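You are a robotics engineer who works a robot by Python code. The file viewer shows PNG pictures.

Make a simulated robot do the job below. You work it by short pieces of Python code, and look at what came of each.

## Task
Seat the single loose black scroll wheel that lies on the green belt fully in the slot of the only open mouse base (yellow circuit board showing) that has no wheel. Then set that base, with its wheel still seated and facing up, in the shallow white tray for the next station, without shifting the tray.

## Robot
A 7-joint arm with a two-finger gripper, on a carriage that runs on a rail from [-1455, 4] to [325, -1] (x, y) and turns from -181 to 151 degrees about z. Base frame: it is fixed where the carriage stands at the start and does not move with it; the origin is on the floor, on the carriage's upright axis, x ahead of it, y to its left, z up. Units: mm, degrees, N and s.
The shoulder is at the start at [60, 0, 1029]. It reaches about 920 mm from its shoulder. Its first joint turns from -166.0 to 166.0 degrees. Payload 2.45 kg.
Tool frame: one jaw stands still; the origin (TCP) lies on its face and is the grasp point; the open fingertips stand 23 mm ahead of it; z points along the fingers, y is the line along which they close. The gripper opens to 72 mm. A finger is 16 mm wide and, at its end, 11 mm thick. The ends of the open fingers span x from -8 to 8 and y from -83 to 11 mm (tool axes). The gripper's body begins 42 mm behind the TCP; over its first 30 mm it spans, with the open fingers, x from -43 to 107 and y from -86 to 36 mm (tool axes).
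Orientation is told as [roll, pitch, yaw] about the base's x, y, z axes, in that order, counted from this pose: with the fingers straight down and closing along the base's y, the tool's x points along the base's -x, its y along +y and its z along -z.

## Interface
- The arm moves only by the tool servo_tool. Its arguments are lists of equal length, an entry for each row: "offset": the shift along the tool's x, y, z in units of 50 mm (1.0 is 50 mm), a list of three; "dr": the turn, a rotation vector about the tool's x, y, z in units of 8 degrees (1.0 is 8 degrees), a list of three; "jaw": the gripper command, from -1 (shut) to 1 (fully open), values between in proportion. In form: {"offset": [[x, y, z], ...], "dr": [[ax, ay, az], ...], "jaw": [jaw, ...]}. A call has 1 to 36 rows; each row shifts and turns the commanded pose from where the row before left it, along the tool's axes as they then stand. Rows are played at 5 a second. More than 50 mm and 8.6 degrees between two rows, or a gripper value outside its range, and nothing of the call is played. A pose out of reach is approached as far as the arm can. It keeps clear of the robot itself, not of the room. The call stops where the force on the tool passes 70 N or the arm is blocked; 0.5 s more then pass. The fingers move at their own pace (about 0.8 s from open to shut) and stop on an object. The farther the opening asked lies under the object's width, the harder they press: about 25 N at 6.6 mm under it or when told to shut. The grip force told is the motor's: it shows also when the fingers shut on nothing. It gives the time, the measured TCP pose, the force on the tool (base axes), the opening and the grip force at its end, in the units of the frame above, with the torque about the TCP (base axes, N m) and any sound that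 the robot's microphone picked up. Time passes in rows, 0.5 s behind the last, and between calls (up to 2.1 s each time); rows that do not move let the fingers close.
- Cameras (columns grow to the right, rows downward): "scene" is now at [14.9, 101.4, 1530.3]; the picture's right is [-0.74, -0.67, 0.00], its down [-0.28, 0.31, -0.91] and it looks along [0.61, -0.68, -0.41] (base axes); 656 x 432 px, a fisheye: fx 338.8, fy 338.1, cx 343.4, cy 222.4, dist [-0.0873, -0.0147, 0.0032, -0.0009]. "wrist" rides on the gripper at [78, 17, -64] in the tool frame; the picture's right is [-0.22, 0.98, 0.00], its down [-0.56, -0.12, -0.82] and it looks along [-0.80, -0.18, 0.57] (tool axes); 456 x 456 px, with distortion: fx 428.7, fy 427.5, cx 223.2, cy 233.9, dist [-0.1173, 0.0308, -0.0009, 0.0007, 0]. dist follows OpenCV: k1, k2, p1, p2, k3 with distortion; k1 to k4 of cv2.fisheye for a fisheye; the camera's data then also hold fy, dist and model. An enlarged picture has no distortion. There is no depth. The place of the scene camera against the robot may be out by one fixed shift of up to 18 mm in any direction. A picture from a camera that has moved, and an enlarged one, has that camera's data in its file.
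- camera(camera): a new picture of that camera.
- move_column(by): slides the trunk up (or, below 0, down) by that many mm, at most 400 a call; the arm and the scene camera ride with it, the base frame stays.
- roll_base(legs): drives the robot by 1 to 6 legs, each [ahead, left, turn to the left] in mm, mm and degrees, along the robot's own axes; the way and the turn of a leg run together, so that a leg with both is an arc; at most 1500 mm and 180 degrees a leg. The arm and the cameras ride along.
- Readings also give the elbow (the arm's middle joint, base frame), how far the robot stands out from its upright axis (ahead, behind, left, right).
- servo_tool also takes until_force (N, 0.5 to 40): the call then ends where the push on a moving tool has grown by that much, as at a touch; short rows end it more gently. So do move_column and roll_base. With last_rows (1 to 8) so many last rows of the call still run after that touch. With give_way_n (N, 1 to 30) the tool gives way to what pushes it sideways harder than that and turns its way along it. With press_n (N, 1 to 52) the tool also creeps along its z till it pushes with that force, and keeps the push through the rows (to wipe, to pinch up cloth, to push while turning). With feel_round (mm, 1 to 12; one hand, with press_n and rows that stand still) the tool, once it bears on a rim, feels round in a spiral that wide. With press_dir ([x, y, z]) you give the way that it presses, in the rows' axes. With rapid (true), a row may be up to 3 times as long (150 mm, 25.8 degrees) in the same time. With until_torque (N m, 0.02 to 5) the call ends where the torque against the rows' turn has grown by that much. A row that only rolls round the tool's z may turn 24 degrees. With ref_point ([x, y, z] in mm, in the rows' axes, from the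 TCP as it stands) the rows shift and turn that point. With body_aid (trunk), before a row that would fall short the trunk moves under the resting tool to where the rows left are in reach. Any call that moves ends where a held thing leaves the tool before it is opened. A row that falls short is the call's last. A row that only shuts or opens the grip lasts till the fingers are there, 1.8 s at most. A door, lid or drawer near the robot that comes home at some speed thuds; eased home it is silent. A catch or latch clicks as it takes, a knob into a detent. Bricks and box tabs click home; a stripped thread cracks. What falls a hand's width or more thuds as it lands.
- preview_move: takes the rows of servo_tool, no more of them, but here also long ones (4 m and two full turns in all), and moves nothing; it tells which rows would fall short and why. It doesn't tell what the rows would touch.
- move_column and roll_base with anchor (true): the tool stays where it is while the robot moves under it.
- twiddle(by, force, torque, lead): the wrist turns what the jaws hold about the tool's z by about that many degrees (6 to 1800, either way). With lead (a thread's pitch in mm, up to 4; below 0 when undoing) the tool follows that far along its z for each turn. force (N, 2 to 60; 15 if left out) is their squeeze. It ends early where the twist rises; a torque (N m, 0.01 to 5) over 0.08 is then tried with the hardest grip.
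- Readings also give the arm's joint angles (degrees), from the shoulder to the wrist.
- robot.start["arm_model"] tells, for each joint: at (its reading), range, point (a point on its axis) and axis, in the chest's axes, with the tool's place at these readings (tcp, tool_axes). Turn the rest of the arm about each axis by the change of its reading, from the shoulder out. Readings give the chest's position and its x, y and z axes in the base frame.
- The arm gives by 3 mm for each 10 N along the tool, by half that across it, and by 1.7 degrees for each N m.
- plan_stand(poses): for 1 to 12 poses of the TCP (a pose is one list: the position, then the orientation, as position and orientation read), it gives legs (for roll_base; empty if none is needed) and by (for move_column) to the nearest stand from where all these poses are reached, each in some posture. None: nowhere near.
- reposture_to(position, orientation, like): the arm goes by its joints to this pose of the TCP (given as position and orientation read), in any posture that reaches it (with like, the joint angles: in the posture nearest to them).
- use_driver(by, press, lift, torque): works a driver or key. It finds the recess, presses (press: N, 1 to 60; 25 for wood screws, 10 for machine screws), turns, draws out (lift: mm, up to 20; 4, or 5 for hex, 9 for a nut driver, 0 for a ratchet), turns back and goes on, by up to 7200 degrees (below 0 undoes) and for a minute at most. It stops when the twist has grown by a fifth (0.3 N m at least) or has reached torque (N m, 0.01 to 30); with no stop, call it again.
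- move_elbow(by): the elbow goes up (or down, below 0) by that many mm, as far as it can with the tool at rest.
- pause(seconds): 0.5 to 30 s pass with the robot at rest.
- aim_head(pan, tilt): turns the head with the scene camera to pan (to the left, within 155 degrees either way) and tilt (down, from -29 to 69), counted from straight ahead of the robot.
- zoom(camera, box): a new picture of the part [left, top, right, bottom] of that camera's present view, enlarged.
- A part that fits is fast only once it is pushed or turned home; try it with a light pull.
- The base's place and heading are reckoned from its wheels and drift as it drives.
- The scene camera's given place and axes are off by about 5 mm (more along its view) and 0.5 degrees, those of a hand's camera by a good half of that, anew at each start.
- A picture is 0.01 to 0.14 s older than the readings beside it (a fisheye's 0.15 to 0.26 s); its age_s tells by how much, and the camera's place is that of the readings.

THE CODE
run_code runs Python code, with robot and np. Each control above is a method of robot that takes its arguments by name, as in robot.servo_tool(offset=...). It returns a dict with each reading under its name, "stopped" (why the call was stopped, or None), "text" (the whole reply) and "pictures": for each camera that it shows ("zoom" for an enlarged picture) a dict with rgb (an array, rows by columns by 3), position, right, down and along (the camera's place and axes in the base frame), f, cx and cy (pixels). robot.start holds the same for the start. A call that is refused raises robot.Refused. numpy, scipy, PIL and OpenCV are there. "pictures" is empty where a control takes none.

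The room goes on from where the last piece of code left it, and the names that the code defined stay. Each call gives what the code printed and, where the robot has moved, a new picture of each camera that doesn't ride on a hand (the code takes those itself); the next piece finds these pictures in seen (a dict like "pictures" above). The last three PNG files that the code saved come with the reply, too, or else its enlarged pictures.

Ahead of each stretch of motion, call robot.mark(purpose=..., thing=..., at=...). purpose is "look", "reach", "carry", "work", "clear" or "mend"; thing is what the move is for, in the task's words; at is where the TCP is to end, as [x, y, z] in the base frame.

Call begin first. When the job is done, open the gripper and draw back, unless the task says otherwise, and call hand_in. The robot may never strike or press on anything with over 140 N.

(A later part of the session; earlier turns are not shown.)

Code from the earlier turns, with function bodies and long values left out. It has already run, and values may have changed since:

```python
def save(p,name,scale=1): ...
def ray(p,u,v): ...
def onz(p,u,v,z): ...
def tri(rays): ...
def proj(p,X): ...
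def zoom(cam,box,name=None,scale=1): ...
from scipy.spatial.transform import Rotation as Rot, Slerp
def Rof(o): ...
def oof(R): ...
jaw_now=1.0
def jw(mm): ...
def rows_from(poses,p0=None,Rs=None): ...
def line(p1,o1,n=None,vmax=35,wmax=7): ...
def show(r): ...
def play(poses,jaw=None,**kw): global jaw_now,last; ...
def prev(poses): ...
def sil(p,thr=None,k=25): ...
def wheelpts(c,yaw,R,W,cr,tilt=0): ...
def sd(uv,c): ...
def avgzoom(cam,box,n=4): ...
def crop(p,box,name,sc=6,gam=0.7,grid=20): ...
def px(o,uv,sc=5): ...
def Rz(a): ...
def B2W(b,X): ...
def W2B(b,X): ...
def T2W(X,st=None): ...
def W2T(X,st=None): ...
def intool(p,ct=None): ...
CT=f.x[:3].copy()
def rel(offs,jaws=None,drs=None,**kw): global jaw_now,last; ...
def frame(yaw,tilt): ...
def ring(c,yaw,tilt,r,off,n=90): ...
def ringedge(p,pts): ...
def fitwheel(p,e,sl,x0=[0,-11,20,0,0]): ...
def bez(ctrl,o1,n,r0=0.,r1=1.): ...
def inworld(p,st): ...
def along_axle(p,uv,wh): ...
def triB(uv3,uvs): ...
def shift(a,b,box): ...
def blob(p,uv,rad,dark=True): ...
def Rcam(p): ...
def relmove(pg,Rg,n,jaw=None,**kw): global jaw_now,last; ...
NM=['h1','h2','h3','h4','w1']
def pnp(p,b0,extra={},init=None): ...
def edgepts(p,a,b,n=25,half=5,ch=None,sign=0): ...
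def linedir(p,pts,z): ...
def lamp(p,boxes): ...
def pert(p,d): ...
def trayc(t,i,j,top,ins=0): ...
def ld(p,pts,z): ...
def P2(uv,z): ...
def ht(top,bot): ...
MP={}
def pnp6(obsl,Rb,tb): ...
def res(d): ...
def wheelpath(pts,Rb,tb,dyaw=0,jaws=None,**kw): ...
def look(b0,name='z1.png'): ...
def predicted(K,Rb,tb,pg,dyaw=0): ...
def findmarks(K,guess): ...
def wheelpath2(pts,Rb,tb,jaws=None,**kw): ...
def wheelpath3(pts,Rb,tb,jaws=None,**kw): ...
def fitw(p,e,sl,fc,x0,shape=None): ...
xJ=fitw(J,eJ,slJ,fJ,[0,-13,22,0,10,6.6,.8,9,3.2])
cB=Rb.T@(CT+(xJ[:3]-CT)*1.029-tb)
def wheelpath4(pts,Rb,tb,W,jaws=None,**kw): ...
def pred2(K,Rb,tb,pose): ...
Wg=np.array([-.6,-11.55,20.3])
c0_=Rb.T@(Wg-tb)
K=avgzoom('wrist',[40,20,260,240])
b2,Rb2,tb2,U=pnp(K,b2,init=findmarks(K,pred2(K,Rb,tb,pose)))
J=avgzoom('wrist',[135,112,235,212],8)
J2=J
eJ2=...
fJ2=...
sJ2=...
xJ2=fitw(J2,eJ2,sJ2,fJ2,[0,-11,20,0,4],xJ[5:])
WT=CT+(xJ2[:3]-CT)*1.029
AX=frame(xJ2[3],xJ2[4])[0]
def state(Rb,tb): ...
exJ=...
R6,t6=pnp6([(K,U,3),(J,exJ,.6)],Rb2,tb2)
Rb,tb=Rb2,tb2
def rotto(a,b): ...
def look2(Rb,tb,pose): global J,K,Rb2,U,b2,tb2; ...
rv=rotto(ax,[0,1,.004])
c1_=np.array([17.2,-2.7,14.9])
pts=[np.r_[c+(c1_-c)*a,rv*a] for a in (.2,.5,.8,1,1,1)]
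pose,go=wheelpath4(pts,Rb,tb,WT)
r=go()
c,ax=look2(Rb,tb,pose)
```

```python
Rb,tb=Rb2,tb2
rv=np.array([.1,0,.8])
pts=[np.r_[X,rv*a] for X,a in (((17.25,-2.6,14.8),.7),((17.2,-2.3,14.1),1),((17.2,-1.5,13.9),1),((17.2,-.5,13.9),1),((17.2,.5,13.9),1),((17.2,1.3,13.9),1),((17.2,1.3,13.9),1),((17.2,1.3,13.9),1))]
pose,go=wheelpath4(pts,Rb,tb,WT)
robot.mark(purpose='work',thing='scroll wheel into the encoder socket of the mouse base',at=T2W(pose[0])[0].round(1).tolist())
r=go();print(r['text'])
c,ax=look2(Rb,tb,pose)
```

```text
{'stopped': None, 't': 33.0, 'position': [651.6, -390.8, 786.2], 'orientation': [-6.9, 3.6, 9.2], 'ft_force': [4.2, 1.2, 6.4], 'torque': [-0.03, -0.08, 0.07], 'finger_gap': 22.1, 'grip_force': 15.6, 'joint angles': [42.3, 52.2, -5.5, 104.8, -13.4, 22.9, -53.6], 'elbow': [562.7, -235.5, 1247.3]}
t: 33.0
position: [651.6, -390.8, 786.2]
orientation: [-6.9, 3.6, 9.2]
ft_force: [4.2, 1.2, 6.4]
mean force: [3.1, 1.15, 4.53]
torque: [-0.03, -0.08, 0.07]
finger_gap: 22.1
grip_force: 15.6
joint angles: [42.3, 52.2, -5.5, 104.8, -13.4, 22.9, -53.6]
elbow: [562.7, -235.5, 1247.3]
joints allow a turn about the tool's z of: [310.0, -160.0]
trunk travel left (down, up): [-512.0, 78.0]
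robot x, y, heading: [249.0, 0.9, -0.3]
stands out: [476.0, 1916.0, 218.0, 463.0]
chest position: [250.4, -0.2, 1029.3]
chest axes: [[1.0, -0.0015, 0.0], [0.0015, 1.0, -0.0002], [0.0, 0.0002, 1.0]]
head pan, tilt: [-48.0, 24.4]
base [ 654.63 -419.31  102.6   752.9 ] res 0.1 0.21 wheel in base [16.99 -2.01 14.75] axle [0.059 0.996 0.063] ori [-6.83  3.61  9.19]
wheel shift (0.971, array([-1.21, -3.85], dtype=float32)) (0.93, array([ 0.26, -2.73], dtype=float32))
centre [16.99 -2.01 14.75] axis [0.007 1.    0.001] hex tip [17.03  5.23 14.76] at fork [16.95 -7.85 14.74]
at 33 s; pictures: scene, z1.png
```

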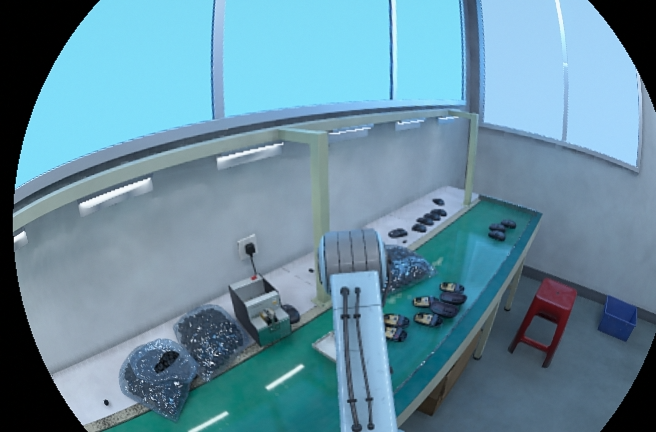

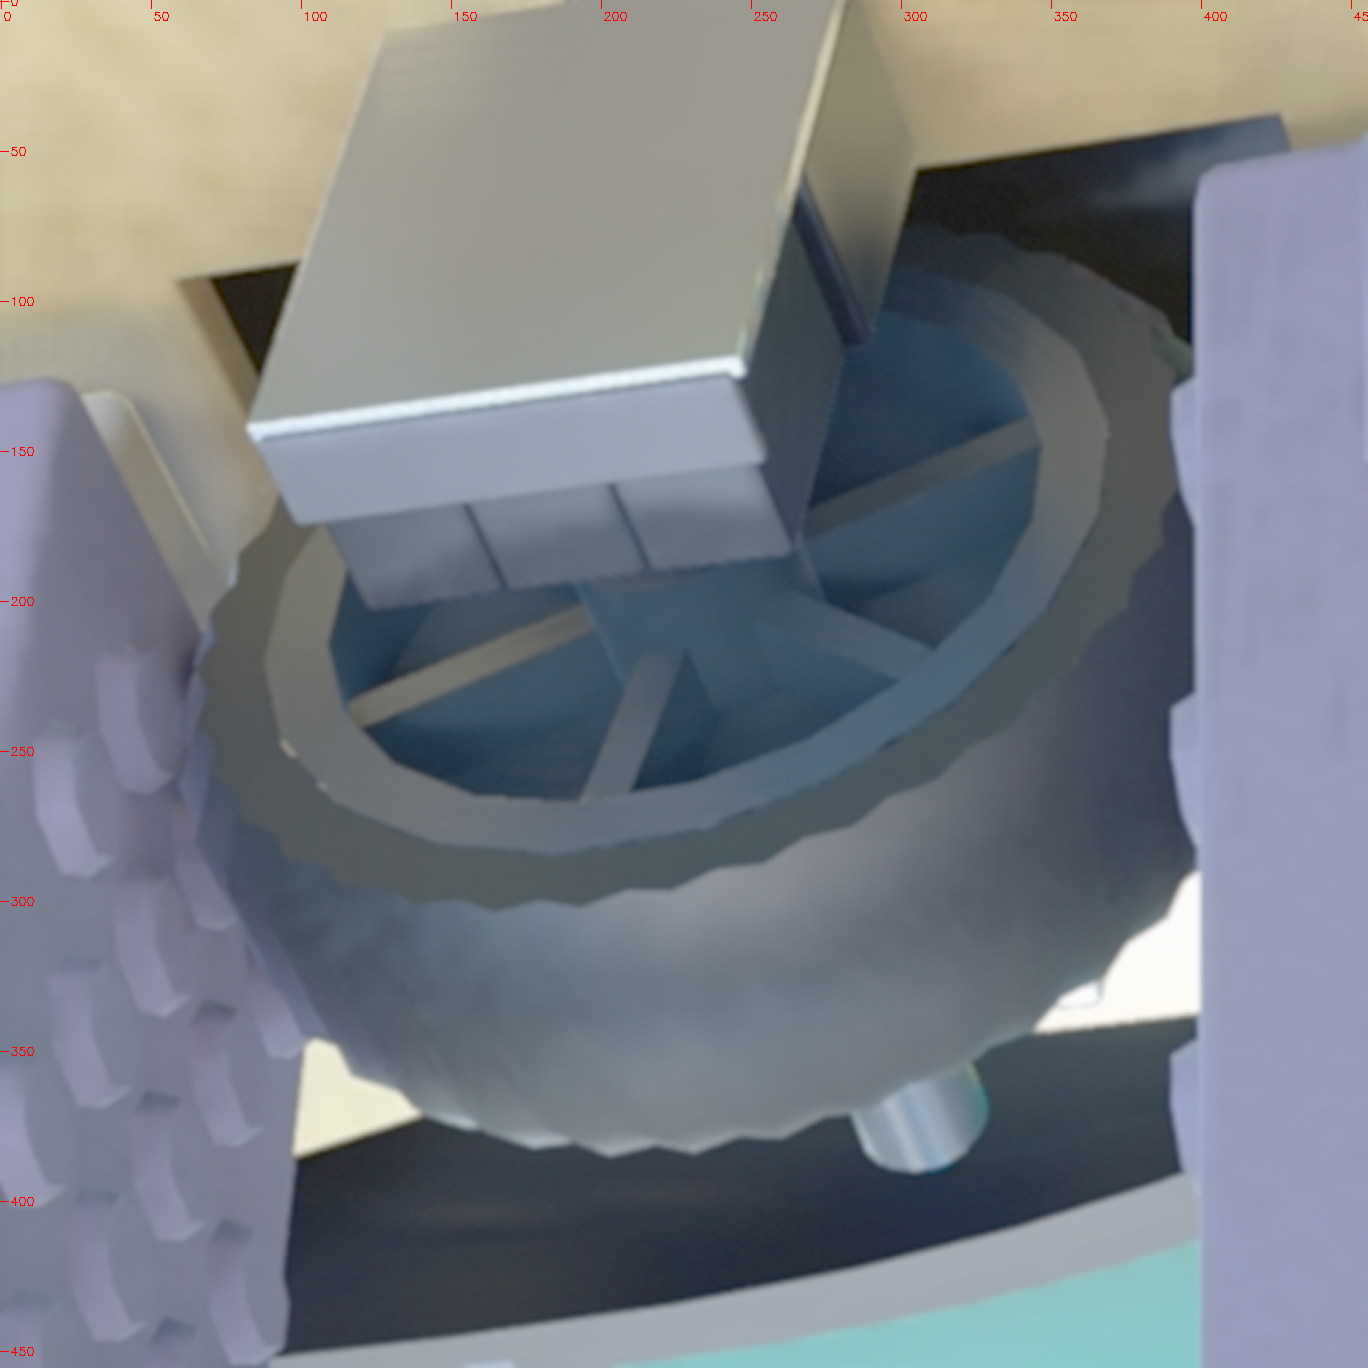

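```python
J3=J
eJ3=np.array([(285,572),(264,660),(283,742),(335,803),(435,845),(556,856),(698,835),(838,782),(962,703),(1055,613),(1100,528),(1109,435),(1078,362),(1010,303),(915,270)])/3-.5
fJ3=np.array([(240,552),(212,615),(197,678),(197,732),(214,780),(243,822),(285,860),(343,888),(412,903),(495,911),(582,907),(672,890),(763,864),(855,826),(938,782),(1010,730),(1078,672),(1128,610),(1162,545),(1175,480)])/3-.5
sJ3=np.array([(350,1073),(405,1105),(468,1128),(535,1148),(610,1157),(693,1154),(780,1139),(1030,1035),(1100,985),(1060,255),(1000,236),(935,228)])/3-.5
xJ3=fitw(J3,eJ3,sJ3,fJ3,[0,-11,20,0,4],xJ[5:])
WT=CT+(xJ3[:3]-CT)*1.029;AX=frame(xJ3[3],xJ3[4])[0];print(WT,AX);c,ax=state(Rb2,tb2)
exJ={n:px((0,0),uv,3) for n,uv in dict(ebr=(383,32),etr=(246,426),etf=(743,355),sir=(370,609),sif=(793,555),srL=(175,280),sfL=(1280,113)).items()}
R6,t6=pnp6([(K,U,3),(J,exJ,.6)],Rb2,tb2);state(R6,t6)
```

```text
[  1.54 -10.21  17.72  -2.11   5.57] 0.62
[ -0.75313116 -11.00506976  20.11225097] [ 0.9945971  -0.0367262   0.09709685]
centre [16.9  -2.17 14.67] axis [ 0.012  0.999 -0.029] hex tip [16.99  5.07 14.46] at fork [16.84 -7.85 14.83]
6dof [-0.11 -0.12  0.19  0.07  0.12 -0.09] 0.45 wheel in base [17.02 -2.04 14.89] [0.058 0.996 0.062]
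centre [17.02 -2.04 14.89] axis [ 0.01   0.999 -0.03 ] hex tip [17.1   5.21 14.67] at fork [16.97 -7.85 15.06]
at 33 s; pictures: none, as the robot has not moved
```

```python
Rb,tb=Rb2,tb2;J2=J3
pts=[]
for a,dy in ((1.2,0),(2.2,.3),(2.7,.9),(3,1.7),(3,2.5),(3,3.2),(3,3.2),(3,3.2)):
    pts.append(np.r_[c+[.15,dy,np.radians(a)*6.0],[a,0,.6*a/3]])
pose,go=wheelpath4(pts,Rb,tb,WT)
robot.mark(purpose='work',thing='scroll wheel into the encoder socket of the mouse base',at=T2W(pose[0])[0].round(1).tolist())
r=go();print(r['text'])
c,ax=look2(Rb,tb,pose)
```

```text
{'stopped': None, 't': 34.7, 'position': [650.7, -388.9, 785.8], 'orientation': [-7.2, 6.6, 9.8], 'ft_force': [3.7, 0.2, 3.7], 'torque': [-0.05, -0.08, 0.04], 'finger_gap': 22.1, 'grip_force': 15.6, 'joint angles': [39.7, 52.7, -8.0, 104.1, -15.0, 25.2, -53.2], 'elbow': [573.3, -226.2, 1244.9]}
t: 34.7
position: [650.7, -388.9, 785.8]
orientation: [-7.2, 6.6, 9.8]
ft_force: [3.7, 0.2, 3.7]
mean force: [2.67, 0.33, 3.88]
torque: [-0.05, -0.08, 0.04]
finger_gap: 22.1
grip_force: 15.6
joint angles: [39.7, 52.7, -8.0, 104.1, -15.0, 25.2, -53.2]
elbow: [573.3, -226.2, 1244.9]
joints allow a turn about the tool's z of: [310.0, -150.0]
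trunk travel left (down, up): [-512.0, 78.0]
robot x, y, heading: [249.0, 0.9, -0.3]
stands out: [484.0, 1916.0, 218.0, 463.0]
chest position: [250.4, -0.3, 1029.3]
chest axes: [[1.0, -0.0015, 0.0], [0.0015, 1.0, -0.0002], [0.0, 0.0002, 1.0]]
head pan, tilt: [-48.0, 24.4]
base [ 653.12 -418.76  103.06  752.82] res 0.11 0.19 wheel in base [17.12 -1.5  14.96] axle [0.054 0.992 0.116] ori [-7.16  6.66  9.94]
wheel shift (0.991, array([-0.31, -0.97], dtype=float32)) (0.974, array([-0.07, -0.07], dtype=float32))
centre [17.12 -1.5  14.96] axis [0.006 1.    0.024] hex tip [17.16  5.75 15.13] at fork [17.08 -7.85 14.8 ]
at 35 s; pictures: scene, z1.png
```

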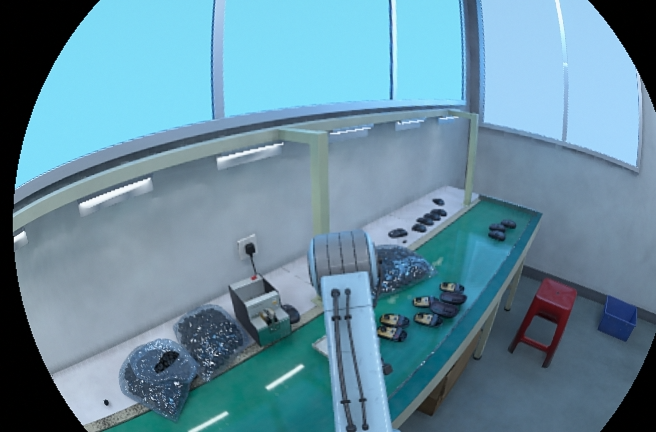

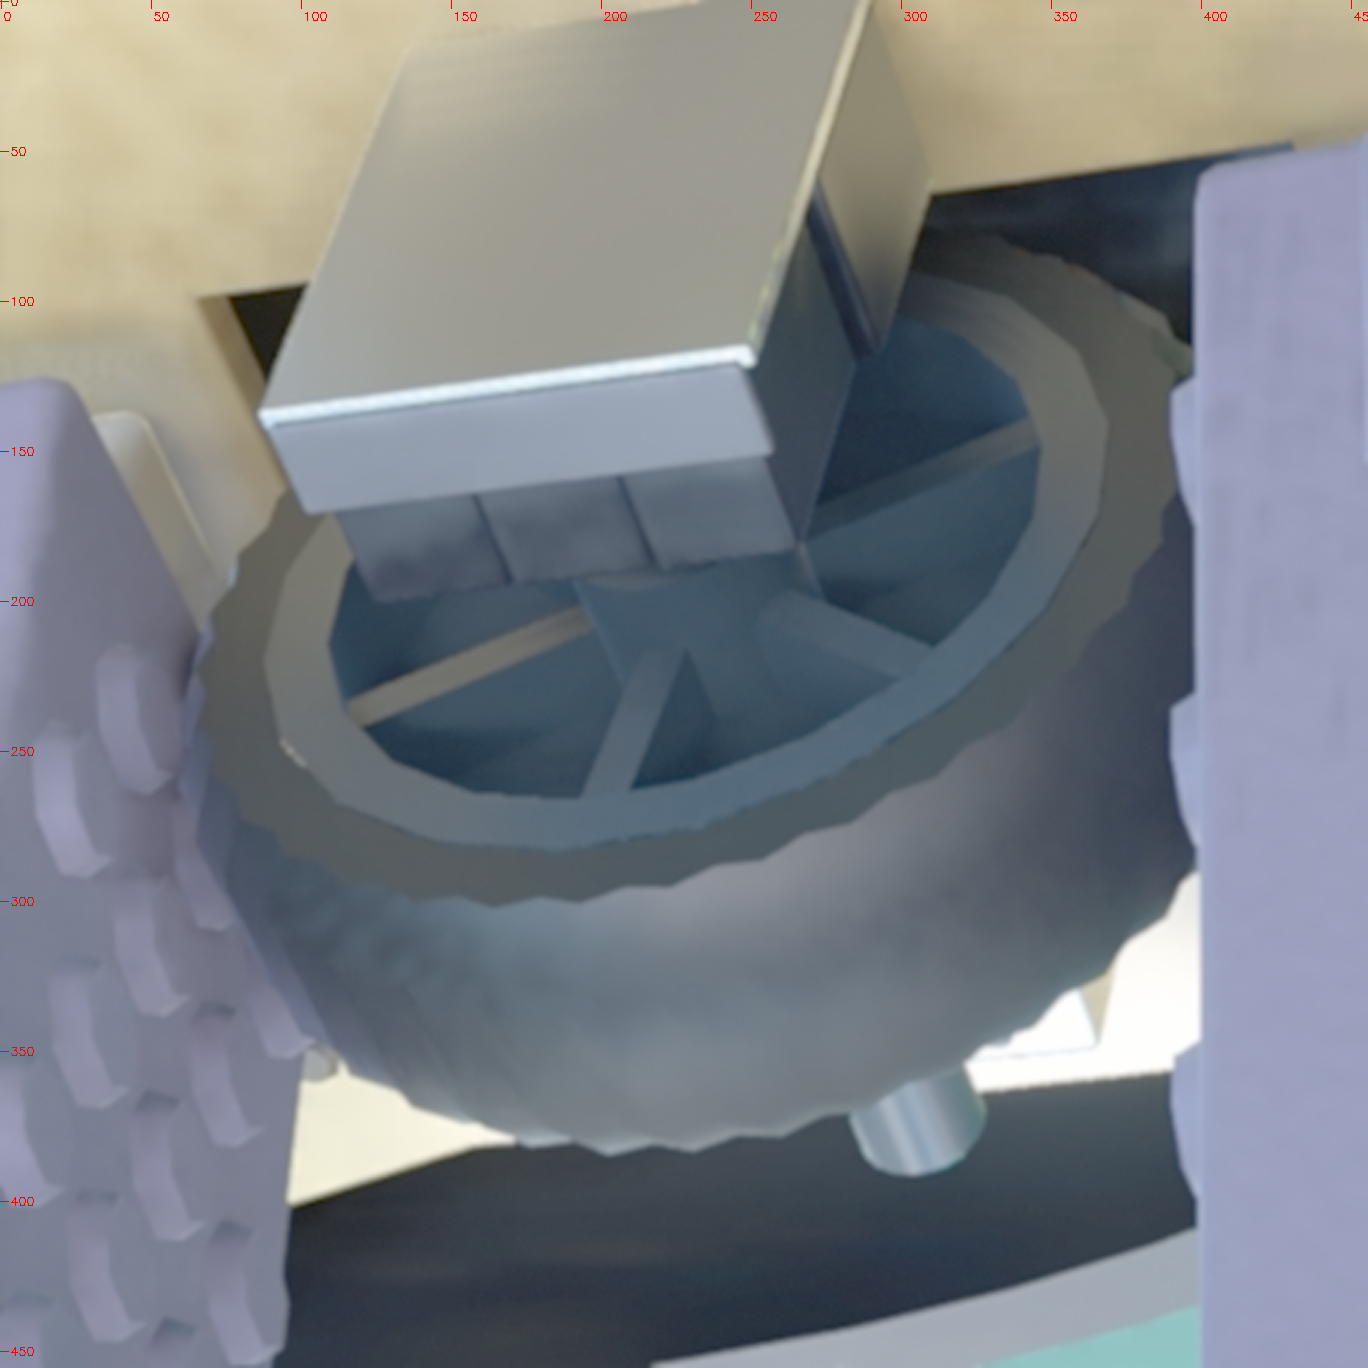

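```python
Rb,tb=Rb2,tb2;J4=J
pts=[]
for a,dy in ((.5,.4),(1,1.0),(1.4,1.7),(1.7,2.4),(1.9,3.0),(1.9,3.0),(1.9,3.0)):
    pts.append(np.r_[c+[.05,dy,np.radians(a)*7.0],[a,0,.5*a/1.9]])
pose,go=wheelpath4(pts,Rb,tb,WT)
robot.mark(purpose='work',thing='scroll wheel into the encoder socket of the mouse base',at=T2W(pose[0])[0].round(1).tolist())
r=go();print(r['text'])
c,ax=look2(Rb,tb,pose)
```

```text
{'stopped': None, 't': 36.2, 'position': [647.1, -389.5, 785.6], 'orientation': [-7.2, 8.8, 10.4], 'ft_force': [2.5, 0.8, 4.7], 'torque': [-0.04, -0.06, 0.03], 'finger_gap': 22.1, 'grip_force': 15.7, 'joint angles': [38.3, 53.0, -9.6, 103.8, -16.1, 26.6, -53.2], 'elbow': [578.2, -219.1, 1241.1]}
t: 36.2
position: [647.1, -389.5, 785.6]
orientation: [-7.2, 8.8, 10.4]
ft_force: [2.5, 0.8, 4.7]
mean force: [2.57, 0.92, 4.19]
torque: [-0.04, -0.06, 0.03]
finger_gap: 22.1
grip_force: 15.7
joint angles: [38.3, 53.0, -9.6, 103.8, -16.1, 26.6, -53.2]
elbow: [578.2, -219.1, 1241.1]
joints allow a turn about the tool's z of: [310.0, -150.0]
trunk travel left (down, up): [-512.0, 78.0]
robot x, y, heading: [249.0, 0.9, -0.3]
stands out: [487.0, 1916.0, 219.0, 462.0]
chest position: [250.4, -0.3, 1029.3]
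chest axes: [[1.0, -0.0015, 0.0], [0.0015, 1.0, -0.0002], [0.0, 0.0002, 1.0]]
head pan, tilt: [-48.0, 24.4]
base [ 649.99 -418.42  103.38  751.84] res 0.13 0.25 wheel in base [17.11 -1.38 14.98] axle [0.05  0.987 0.153] ori [-7.22  8.8  10.47]
wheel shift (0.972, array([-1.24, -5.05], dtype=float32)) (0.955, array([ 0.62, -1.37], dtype=float32))
centre [17.11 -1.38 14.98] axis [0.002 0.998 0.062] hex tip [17.12  5.86 15.42] at fork [17.09 -7.85 14.58]
at 36 s; pictures: scene, z1.png
```

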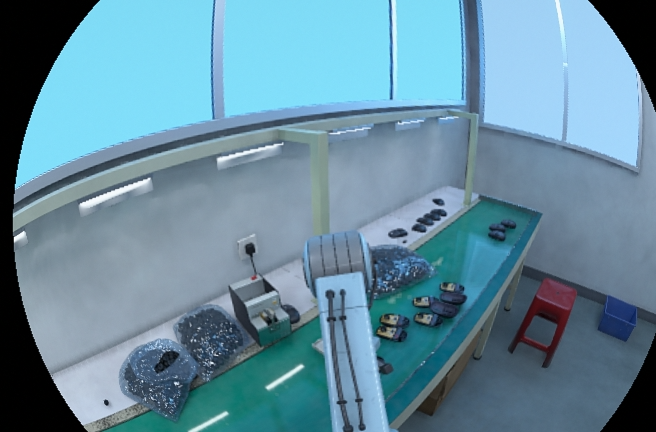

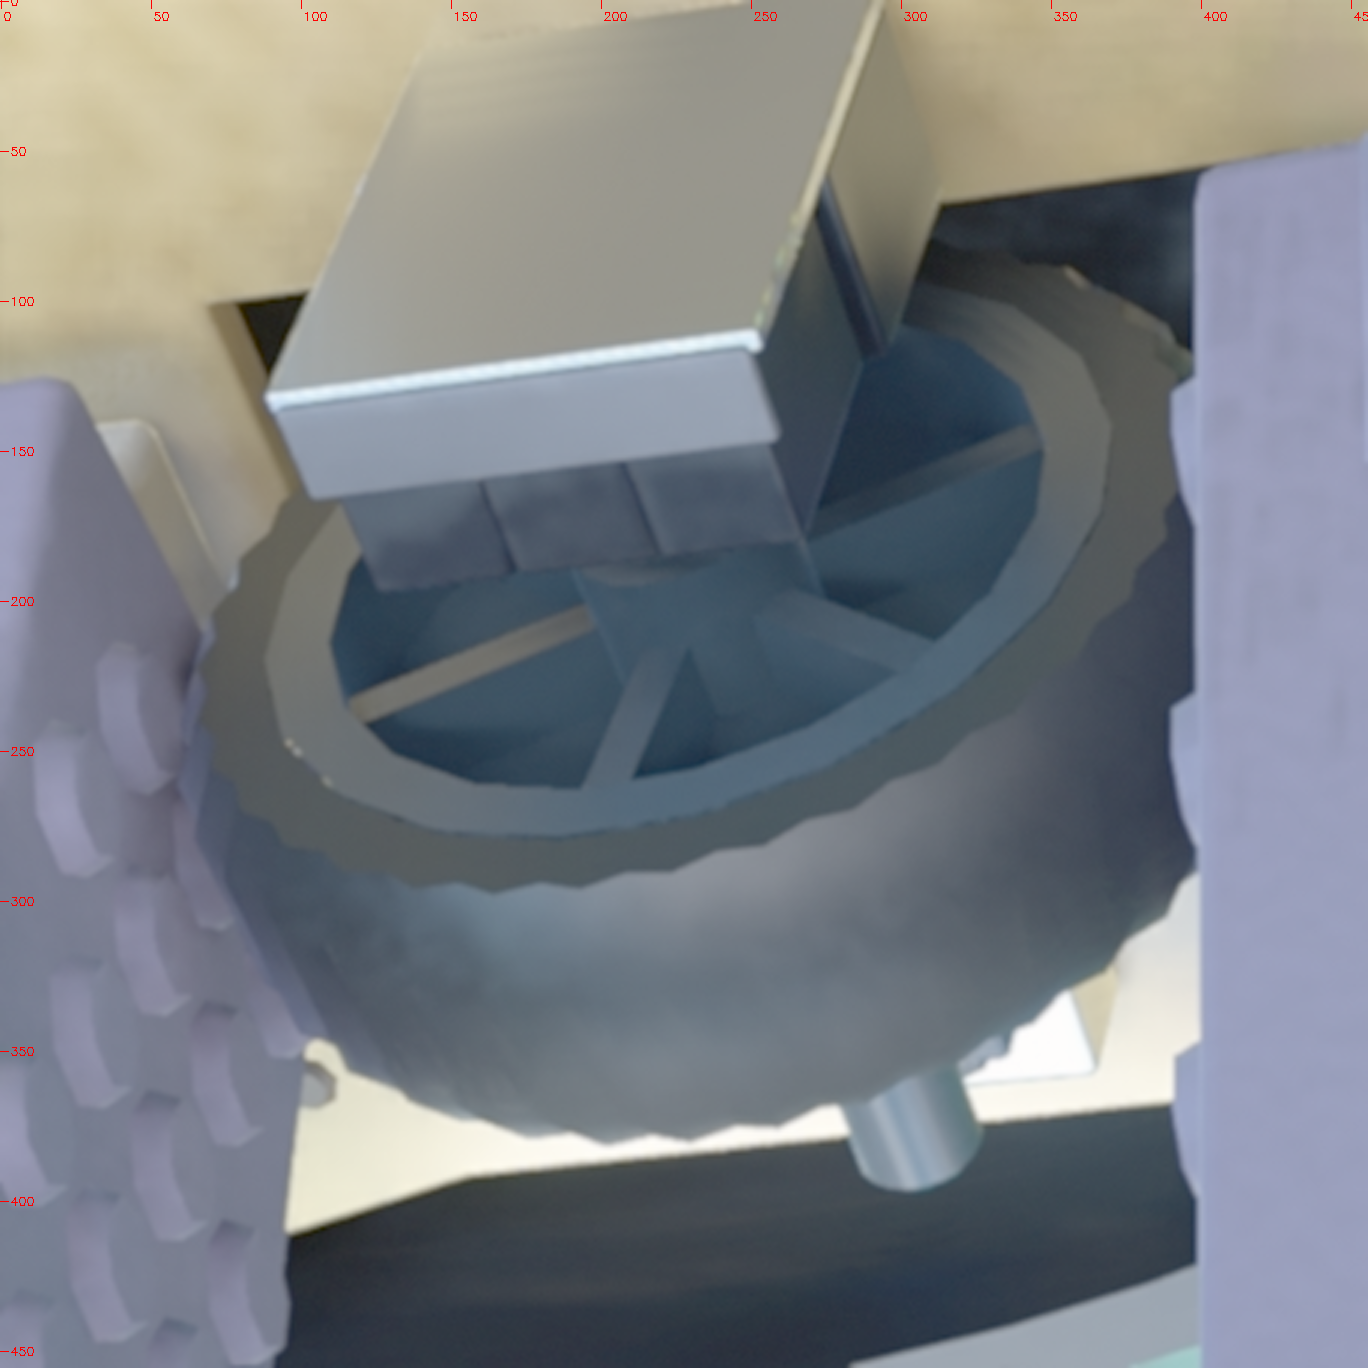

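```python
Rb,tb=Rb2,tb2;J5=J;J2=J
eJ5=np.array([(287,572),(265,657),(283,733),(335,790),(435,828),(556,838),(698,818),(838,767),(962,692),(1055,605),(1102,522),(1112,432),(1080,365),(1012,310),(915,282)])/3-.5
fJ5=np.array([(242,555),(213,615),(198,676),(198,728),(214,775),(243,815),(285,849),(343,874),(412,887),(495,893),(580,888),(670,871),(762,845),(853,808),(938,765),(1010,715),(1080,660),(1131,600),(1165,540),(1178,478)])/3-.5
sJ5=np.array([(350,1070),(405,1098),(465,1120),(532,1138),(607,1145),(690,1142),(777,1127),(1035,1022),(1105,975),(1070,265),(1005,250)])/3-.5
xJ5=fitw(J5,eJ5,sJ5,fJ5,[0,-11,20,0,4],xJ[5:])
WT=CT+(xJ5[:3]-CT)*1.029;AX=frame(xJ5[3],xJ5[4])[0];print(WT,AX);c,ax=state(Rb2,tb2)
pts=[]
for a in (.15,.3,.45,.6,.72,.82,.91,1,1,1):
    pts.append(np.r_[c+[.1*a,4.2*a,1.45*a],[0,0,.9*a]])
pose,go=wheelpath4(pts,Rb,tb,WT)
robot.mark(purpose='work',thing='scroll wheel into the encoder socket of the mouse base',at=T2W(pose[0])[0].round(1).tolist())
r=go();print(r['text'])
c,ax=look2(Rb,tb,pose)
```

```text
[  1.35 -10.26  17.88  -1.69   7.71] 0.79
[ -0.95092387 -11.06548187  20.28465372] [ 0.99053505 -0.02921377  0.13411514]
centre [17.02 -1.54 14.78] axis [0.005 1.    0.024] hex tip [17.05  5.7  14.96] at fork [16.99 -7.85 14.64]
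{'stopped': None, 't': 38.3, 'position': [642.5, -390.7, 786.6], 'orientation': [-7.2, 8.9, 11.2], 'ft_force': [-0.8, 1.2, 1.2], 'torque': [0.01, 0.0, -0.01], 'finger_gap': 22.1, 'grip_force': 15.6, 'joint angles': [38.9, 52.8, -9.5, 104.5, -16.6, 25.9, -53.9], 'elbow': [574.9, -221.9, 1243.6]}
t: 38.3
position: [642.5, -390.7, 786.6]
orientation: [-7.2, 8.9, 11.2]
ft_force: [-0.8, 1.2, 1.2]
mean force: [-0.1, -0.07, 0.81]
torque: [0.01, 0.0, -0.01]
finger_gap: 22.1
grip_force: 15.6
joint angles: [38.9, 52.8, -9.5, 104.5, -16.6, 25.9, -53.9]
elbow: [574.9, -221.9, 1243.6]
joints allow a turn about the tool's z of: [310.0, -150.0]
trunk travel left (down, up): [-512.0, 78.0]
robot x, y, heading: [249.0, 0.9, -0.3]
stands out: [481.0, 1916.0, 219.0, 464.0]
chest position: [250.3, -0.4, 1029.3]
chest axes: [[1.0, -0.0015, 0.0], [0.0015, 1.0, 0.0], [0.0, 0.0, 1.0]]
head pan, tilt: [-48.0, 24.4]
base [ 644.22 -420.57  104.52  753.37] res 0.09 0.19 wheel in base [16.49 -2.11 14.87] axle [0.052 0.987 0.154] ori [-7.07  8.88 11.47]
wheel shift (0.998, array([ 0.13, -0.11], dtype=float32)) (0.974, array([ 0.27, -0.04], dtype=float32))
centre [16.49 -2.11 14.87] axis [0.008 1.    0.025] hex tip [16.54  5.14 15.05] at fork [16.45 -7.85 14.73]
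at 38 s; pictures: scene, z1.png
```

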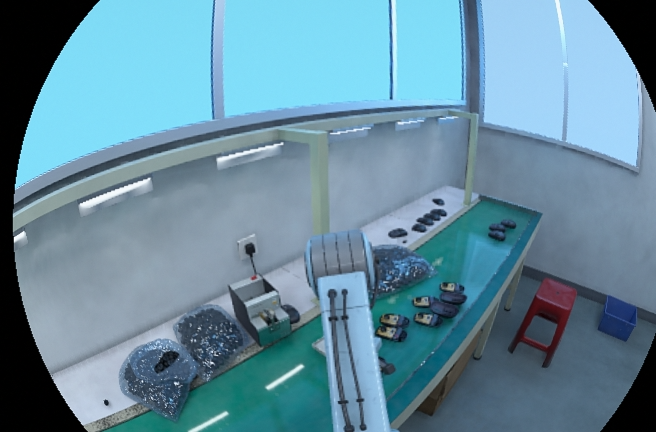

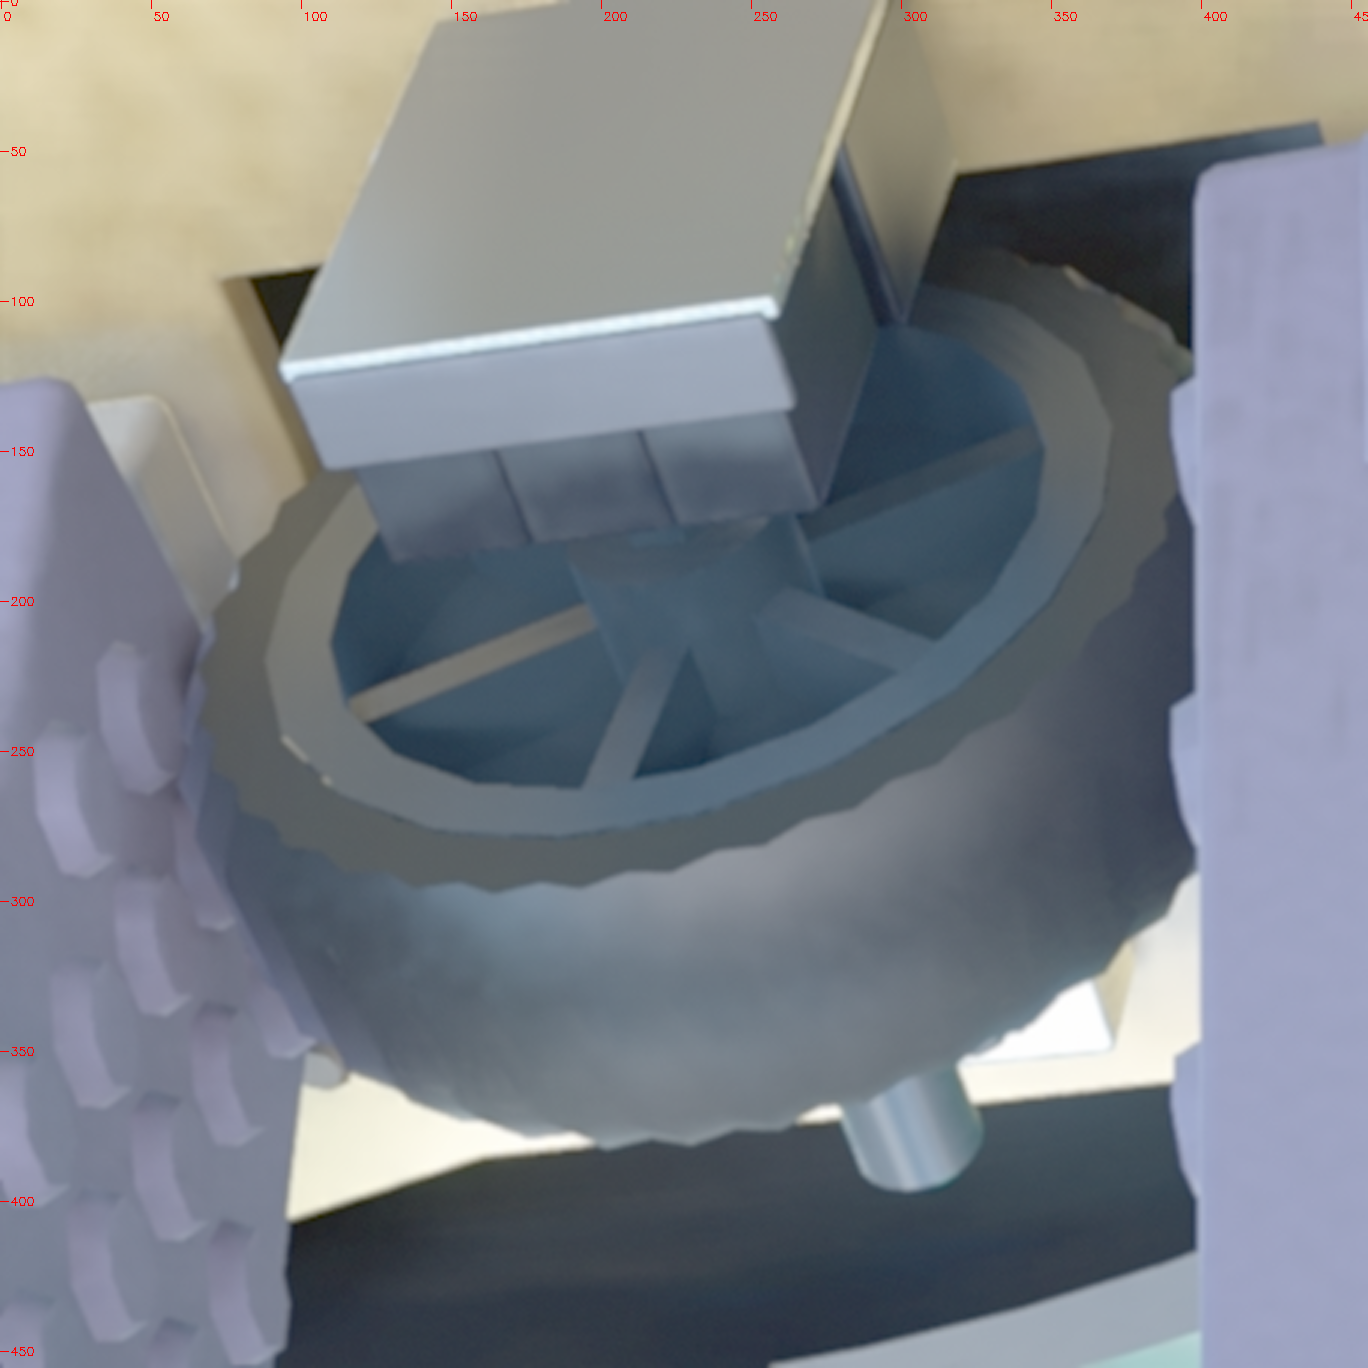

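```python
Rb,tb=Rb2,tb2;J6=J
pts=[np.r_[c+d,[0,0,yw]] for d,yw in (([.6,0,0],.2),([.95,.3,0],.5),([.95,1.0,0],.8),([.95,1.7,0],1.1),([.95,2.3,0],1.4))]
pose,go=wheelpath4(pts,Rb,tb,WT,jaws=[jw(22.3)]*5)
robot.mark(purpose='work',thing='scroll wheel into the encoder socket of the mouse base',at=T2W(pose[0])[0].round(1).tolist())
r=go();print(r['text'])
c,ax=look2(Rb,tb,pose)
```

```text
{'stopped': None, 't': 39.6, 'position': [639.9, -390.6, 786.5], 'orientation': [-7.2, 8.8, 12.4], 'ft_force': [0.4, -0.9, -0.2], 'torque': [-0.01, -0.01, 0.0], 'finger_gap': 22.5, 'grip_force': 1.4, 'joint angles': [39.2, 52.5, -9.4, 105.3, -16.9, 24.9, -54.4], 'elbow': [576.0, -222.1, 1242.3]}
t: 39.6
position: [639.9, -390.6, 786.5]
orientation: [-7.2, 8.8, 12.4]
ft_force: [0.4, -0.9, -0.2]
torque: [-0.01, -0.01, 0.0]
finger_gap: 22.5
grip_force: 1.4
joint angles: [39.2, 52.5, -9.4, 105.3, -16.9, 24.9, -54.4]
elbow: [576.0, -222.1, 1242.3]
joints allow a turn about the tool's z of: [310.0, -150.0]
trunk travel left (down, up): [-512.0, 78.0]
robot x, y, heading: [249.0, 0.9, -0.3]
stands out: [477.0, 1916.0, 219.0, 463.0]
chest position: [250.4, -0.4, 1029.3]
chest axes: [[1.0, -0.0015, 0.0], [0.0015, 1.0, 0.0], [0.0, 0.0, 1.0]]
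head pan, tilt: [-48.0, 24.4]
base [ 642.65 -420.18  106.39  752.66] res 0.09 0.28 wheel in base [17.59 -1.63 14.71] axle [0.068 0.986 0.152] ori [-7.05  8.75 12.47]
wheel shift (0.876, array([-11.16, -16.4 ], dtype=float32)) (0.597, array([-3.46,  2.79], dtype=float32))
centre [17.59 -1.63 14.71] axis [0.023 0.999 0.023] hex tip [17.76  5.62 14.88] at fork [17.45 -7.85 14.57]
at 40 s; pictures: scene, z1.png
```

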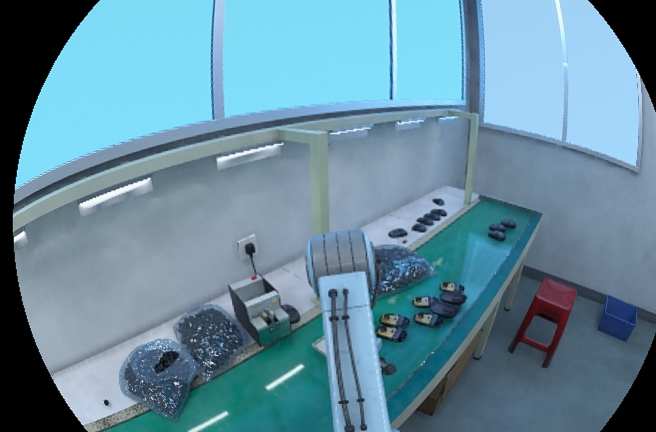

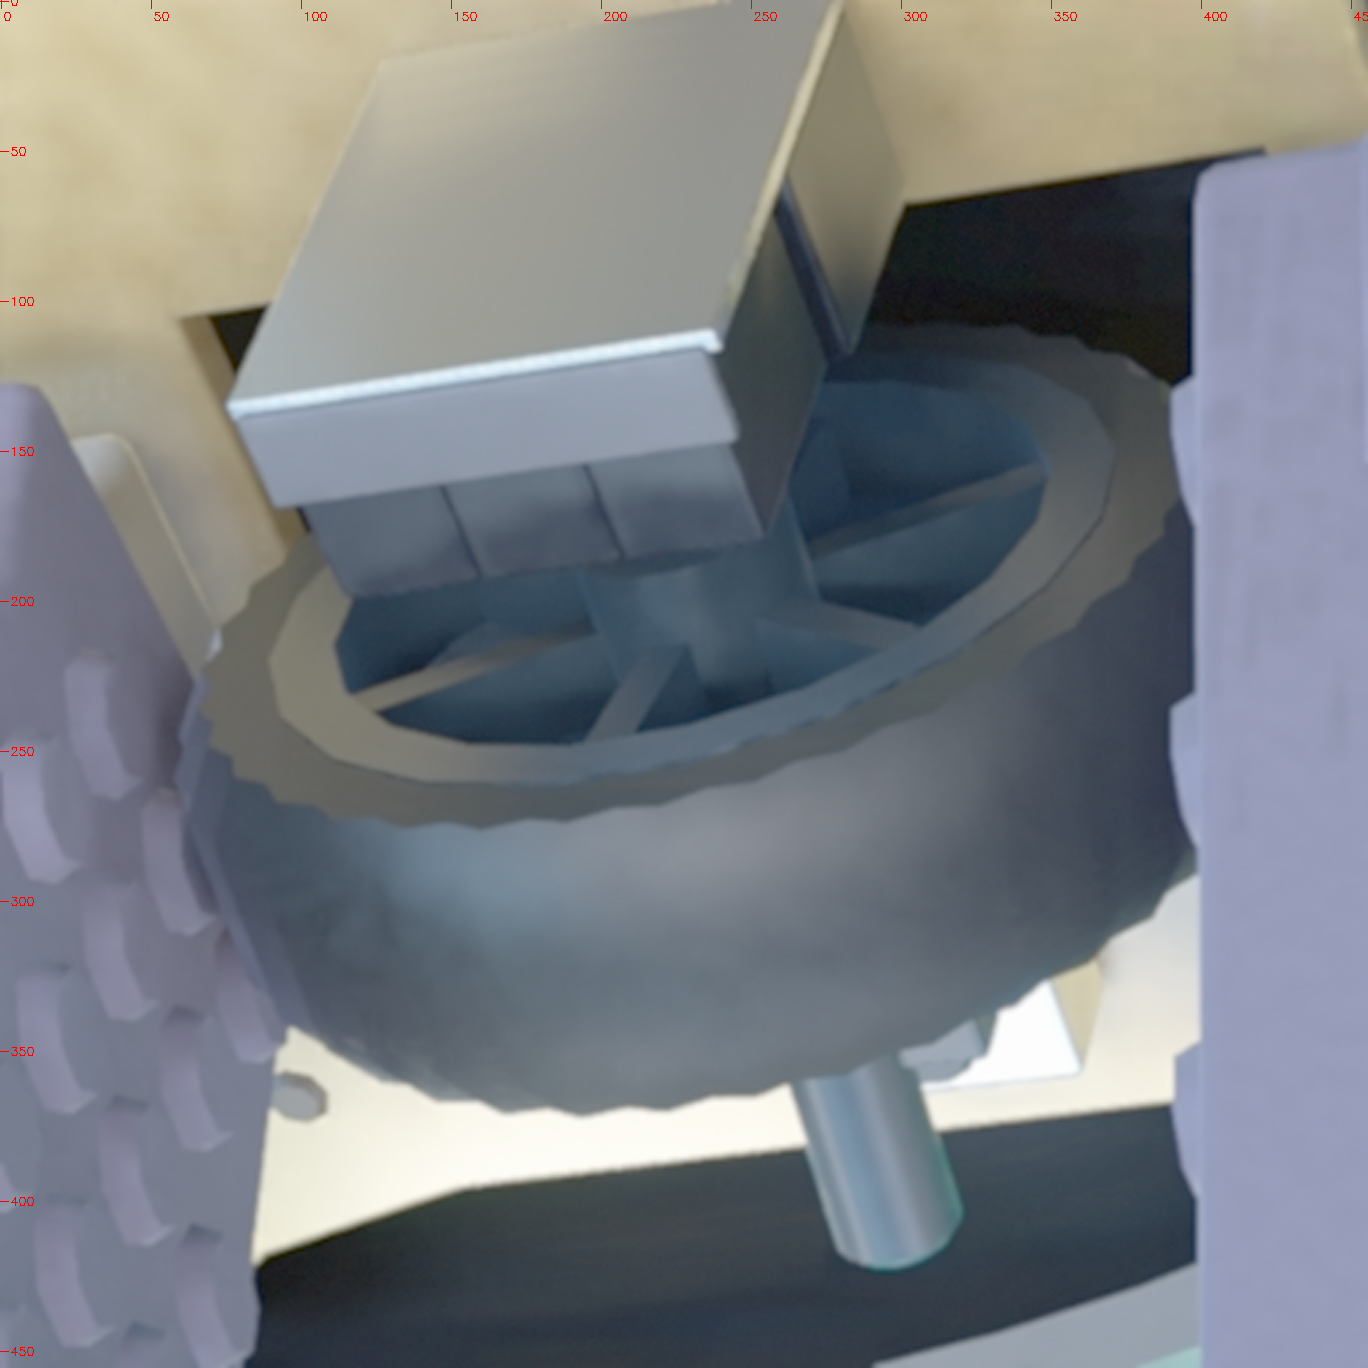

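```python
Rb,tb=Rb2,tb2
def toolB(al):
    # tool axes in the mouse base's frame: x to its front, y to the fork side, z down; al lowers the moving finger
    return Rot.from_euler('x',-al,degrees=True).as_matrix()@np.diag([1.,-1,-1])
def pathB(poses,Rb,tb,ref,jaws=None,**kw):
    P=[]
    for X,RB in poses:
        Q=Rb@RB;P.append((Rb@np.array(X,float)+tb-Q@np.array(ref,float),Q))
    off,dr=rows_from(P,np.zeros(3),np.eye(3))
    print('max step',np.abs(np.linalg.norm(off,axis=1)).max()*50,np.linalg.norm(dr,axis=1).max()*8)
    print(robot.preview_move(offset=off,dr=dr,jaw=[jaw_now]*len(off))['text'])
    return P[-1],(lambda: rel(np.array(off)*50,jaws,np.array(dr)*8,**kw))
Mref=np.array([0,-16.5,23]);M0=Rb.T@(Mref-tb);print(M0,toolB(4).round(3))
sl=Slerp([0,1],Rot.from_matrix([Rb.T,toolB(4)]))
ang=np.degrees(Rot.from_matrix(Rb@toolB(4)).magnitude());print(ang)
pos=[M0+[1.5,0,.3],[15.5,-2,17],[16.5,-2.2,25],[16.5,-2.2,31]]+[[16.3,-2.4,33]]*7+[[16,-2.5,31],[16,-2.5,27],[16,-2.5,23],[16,-2.5,21]]
st=np.array([0,0,3,7,8.4,8.4,8.4,8.4,8.4,8.4,8.4,8.4,7,4,0]);u=np.clip(np.cumsum(st)/st.sum(),0,1)
pose,go=pathB([(p,sl(a).as_matrix()) for p,a in zip(pos,u)],Rb,tb,Mref,jaws=[jw(29)]+[jw(33)]*14)
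robot.mark(purpose='reach',thing='scroll wheel axle and encoder of the mouse base',at=T2W(pose[0])[0].round(1).tolist())
r=go()
Rp,tp=pose[1].T@Rb,pose[1].T@(tb-pose[0])
K=avgzoom('wrist',[20,20,280,280]);crop(K,[0,0,456,456],'z1.png',3,gam=.6,grid=50)
J=avgzoom('wrist',[115,85,235,205],6);crop(J,[0,0,456,456],'z2.png',3,gam=.45,grid=50)
```

```text
[11.96412646  0.00755    12.85330132] [[ 1.     0.     0.   ]
 [ 0.    -0.998 -0.07 ]
 [ 0.     0.07  -0.998]]
87.83646307613601
max step 8.15127247060365 8.365377435822499
every row is in reach
{'stopped': None, 't': 43.0, 'position': [654.9, -401.5, 796.2], 'orientation': [3.9, 0.0, -73.6], 'ft_force': [-0.3, -0.5, -0.2], 'torque': [-0.02, 0.0, -0.01], 'finger_gap': 32.6, 'grip_force': 0.1, 'joint angles': [41.9, 52.7, -12.4, 101.1, 20.7, 33.1, -10.2], 'elbow': [562.8, -238.2, 1243.4]}
at 43 s; pictures: scene, z1.png, z2.png
```

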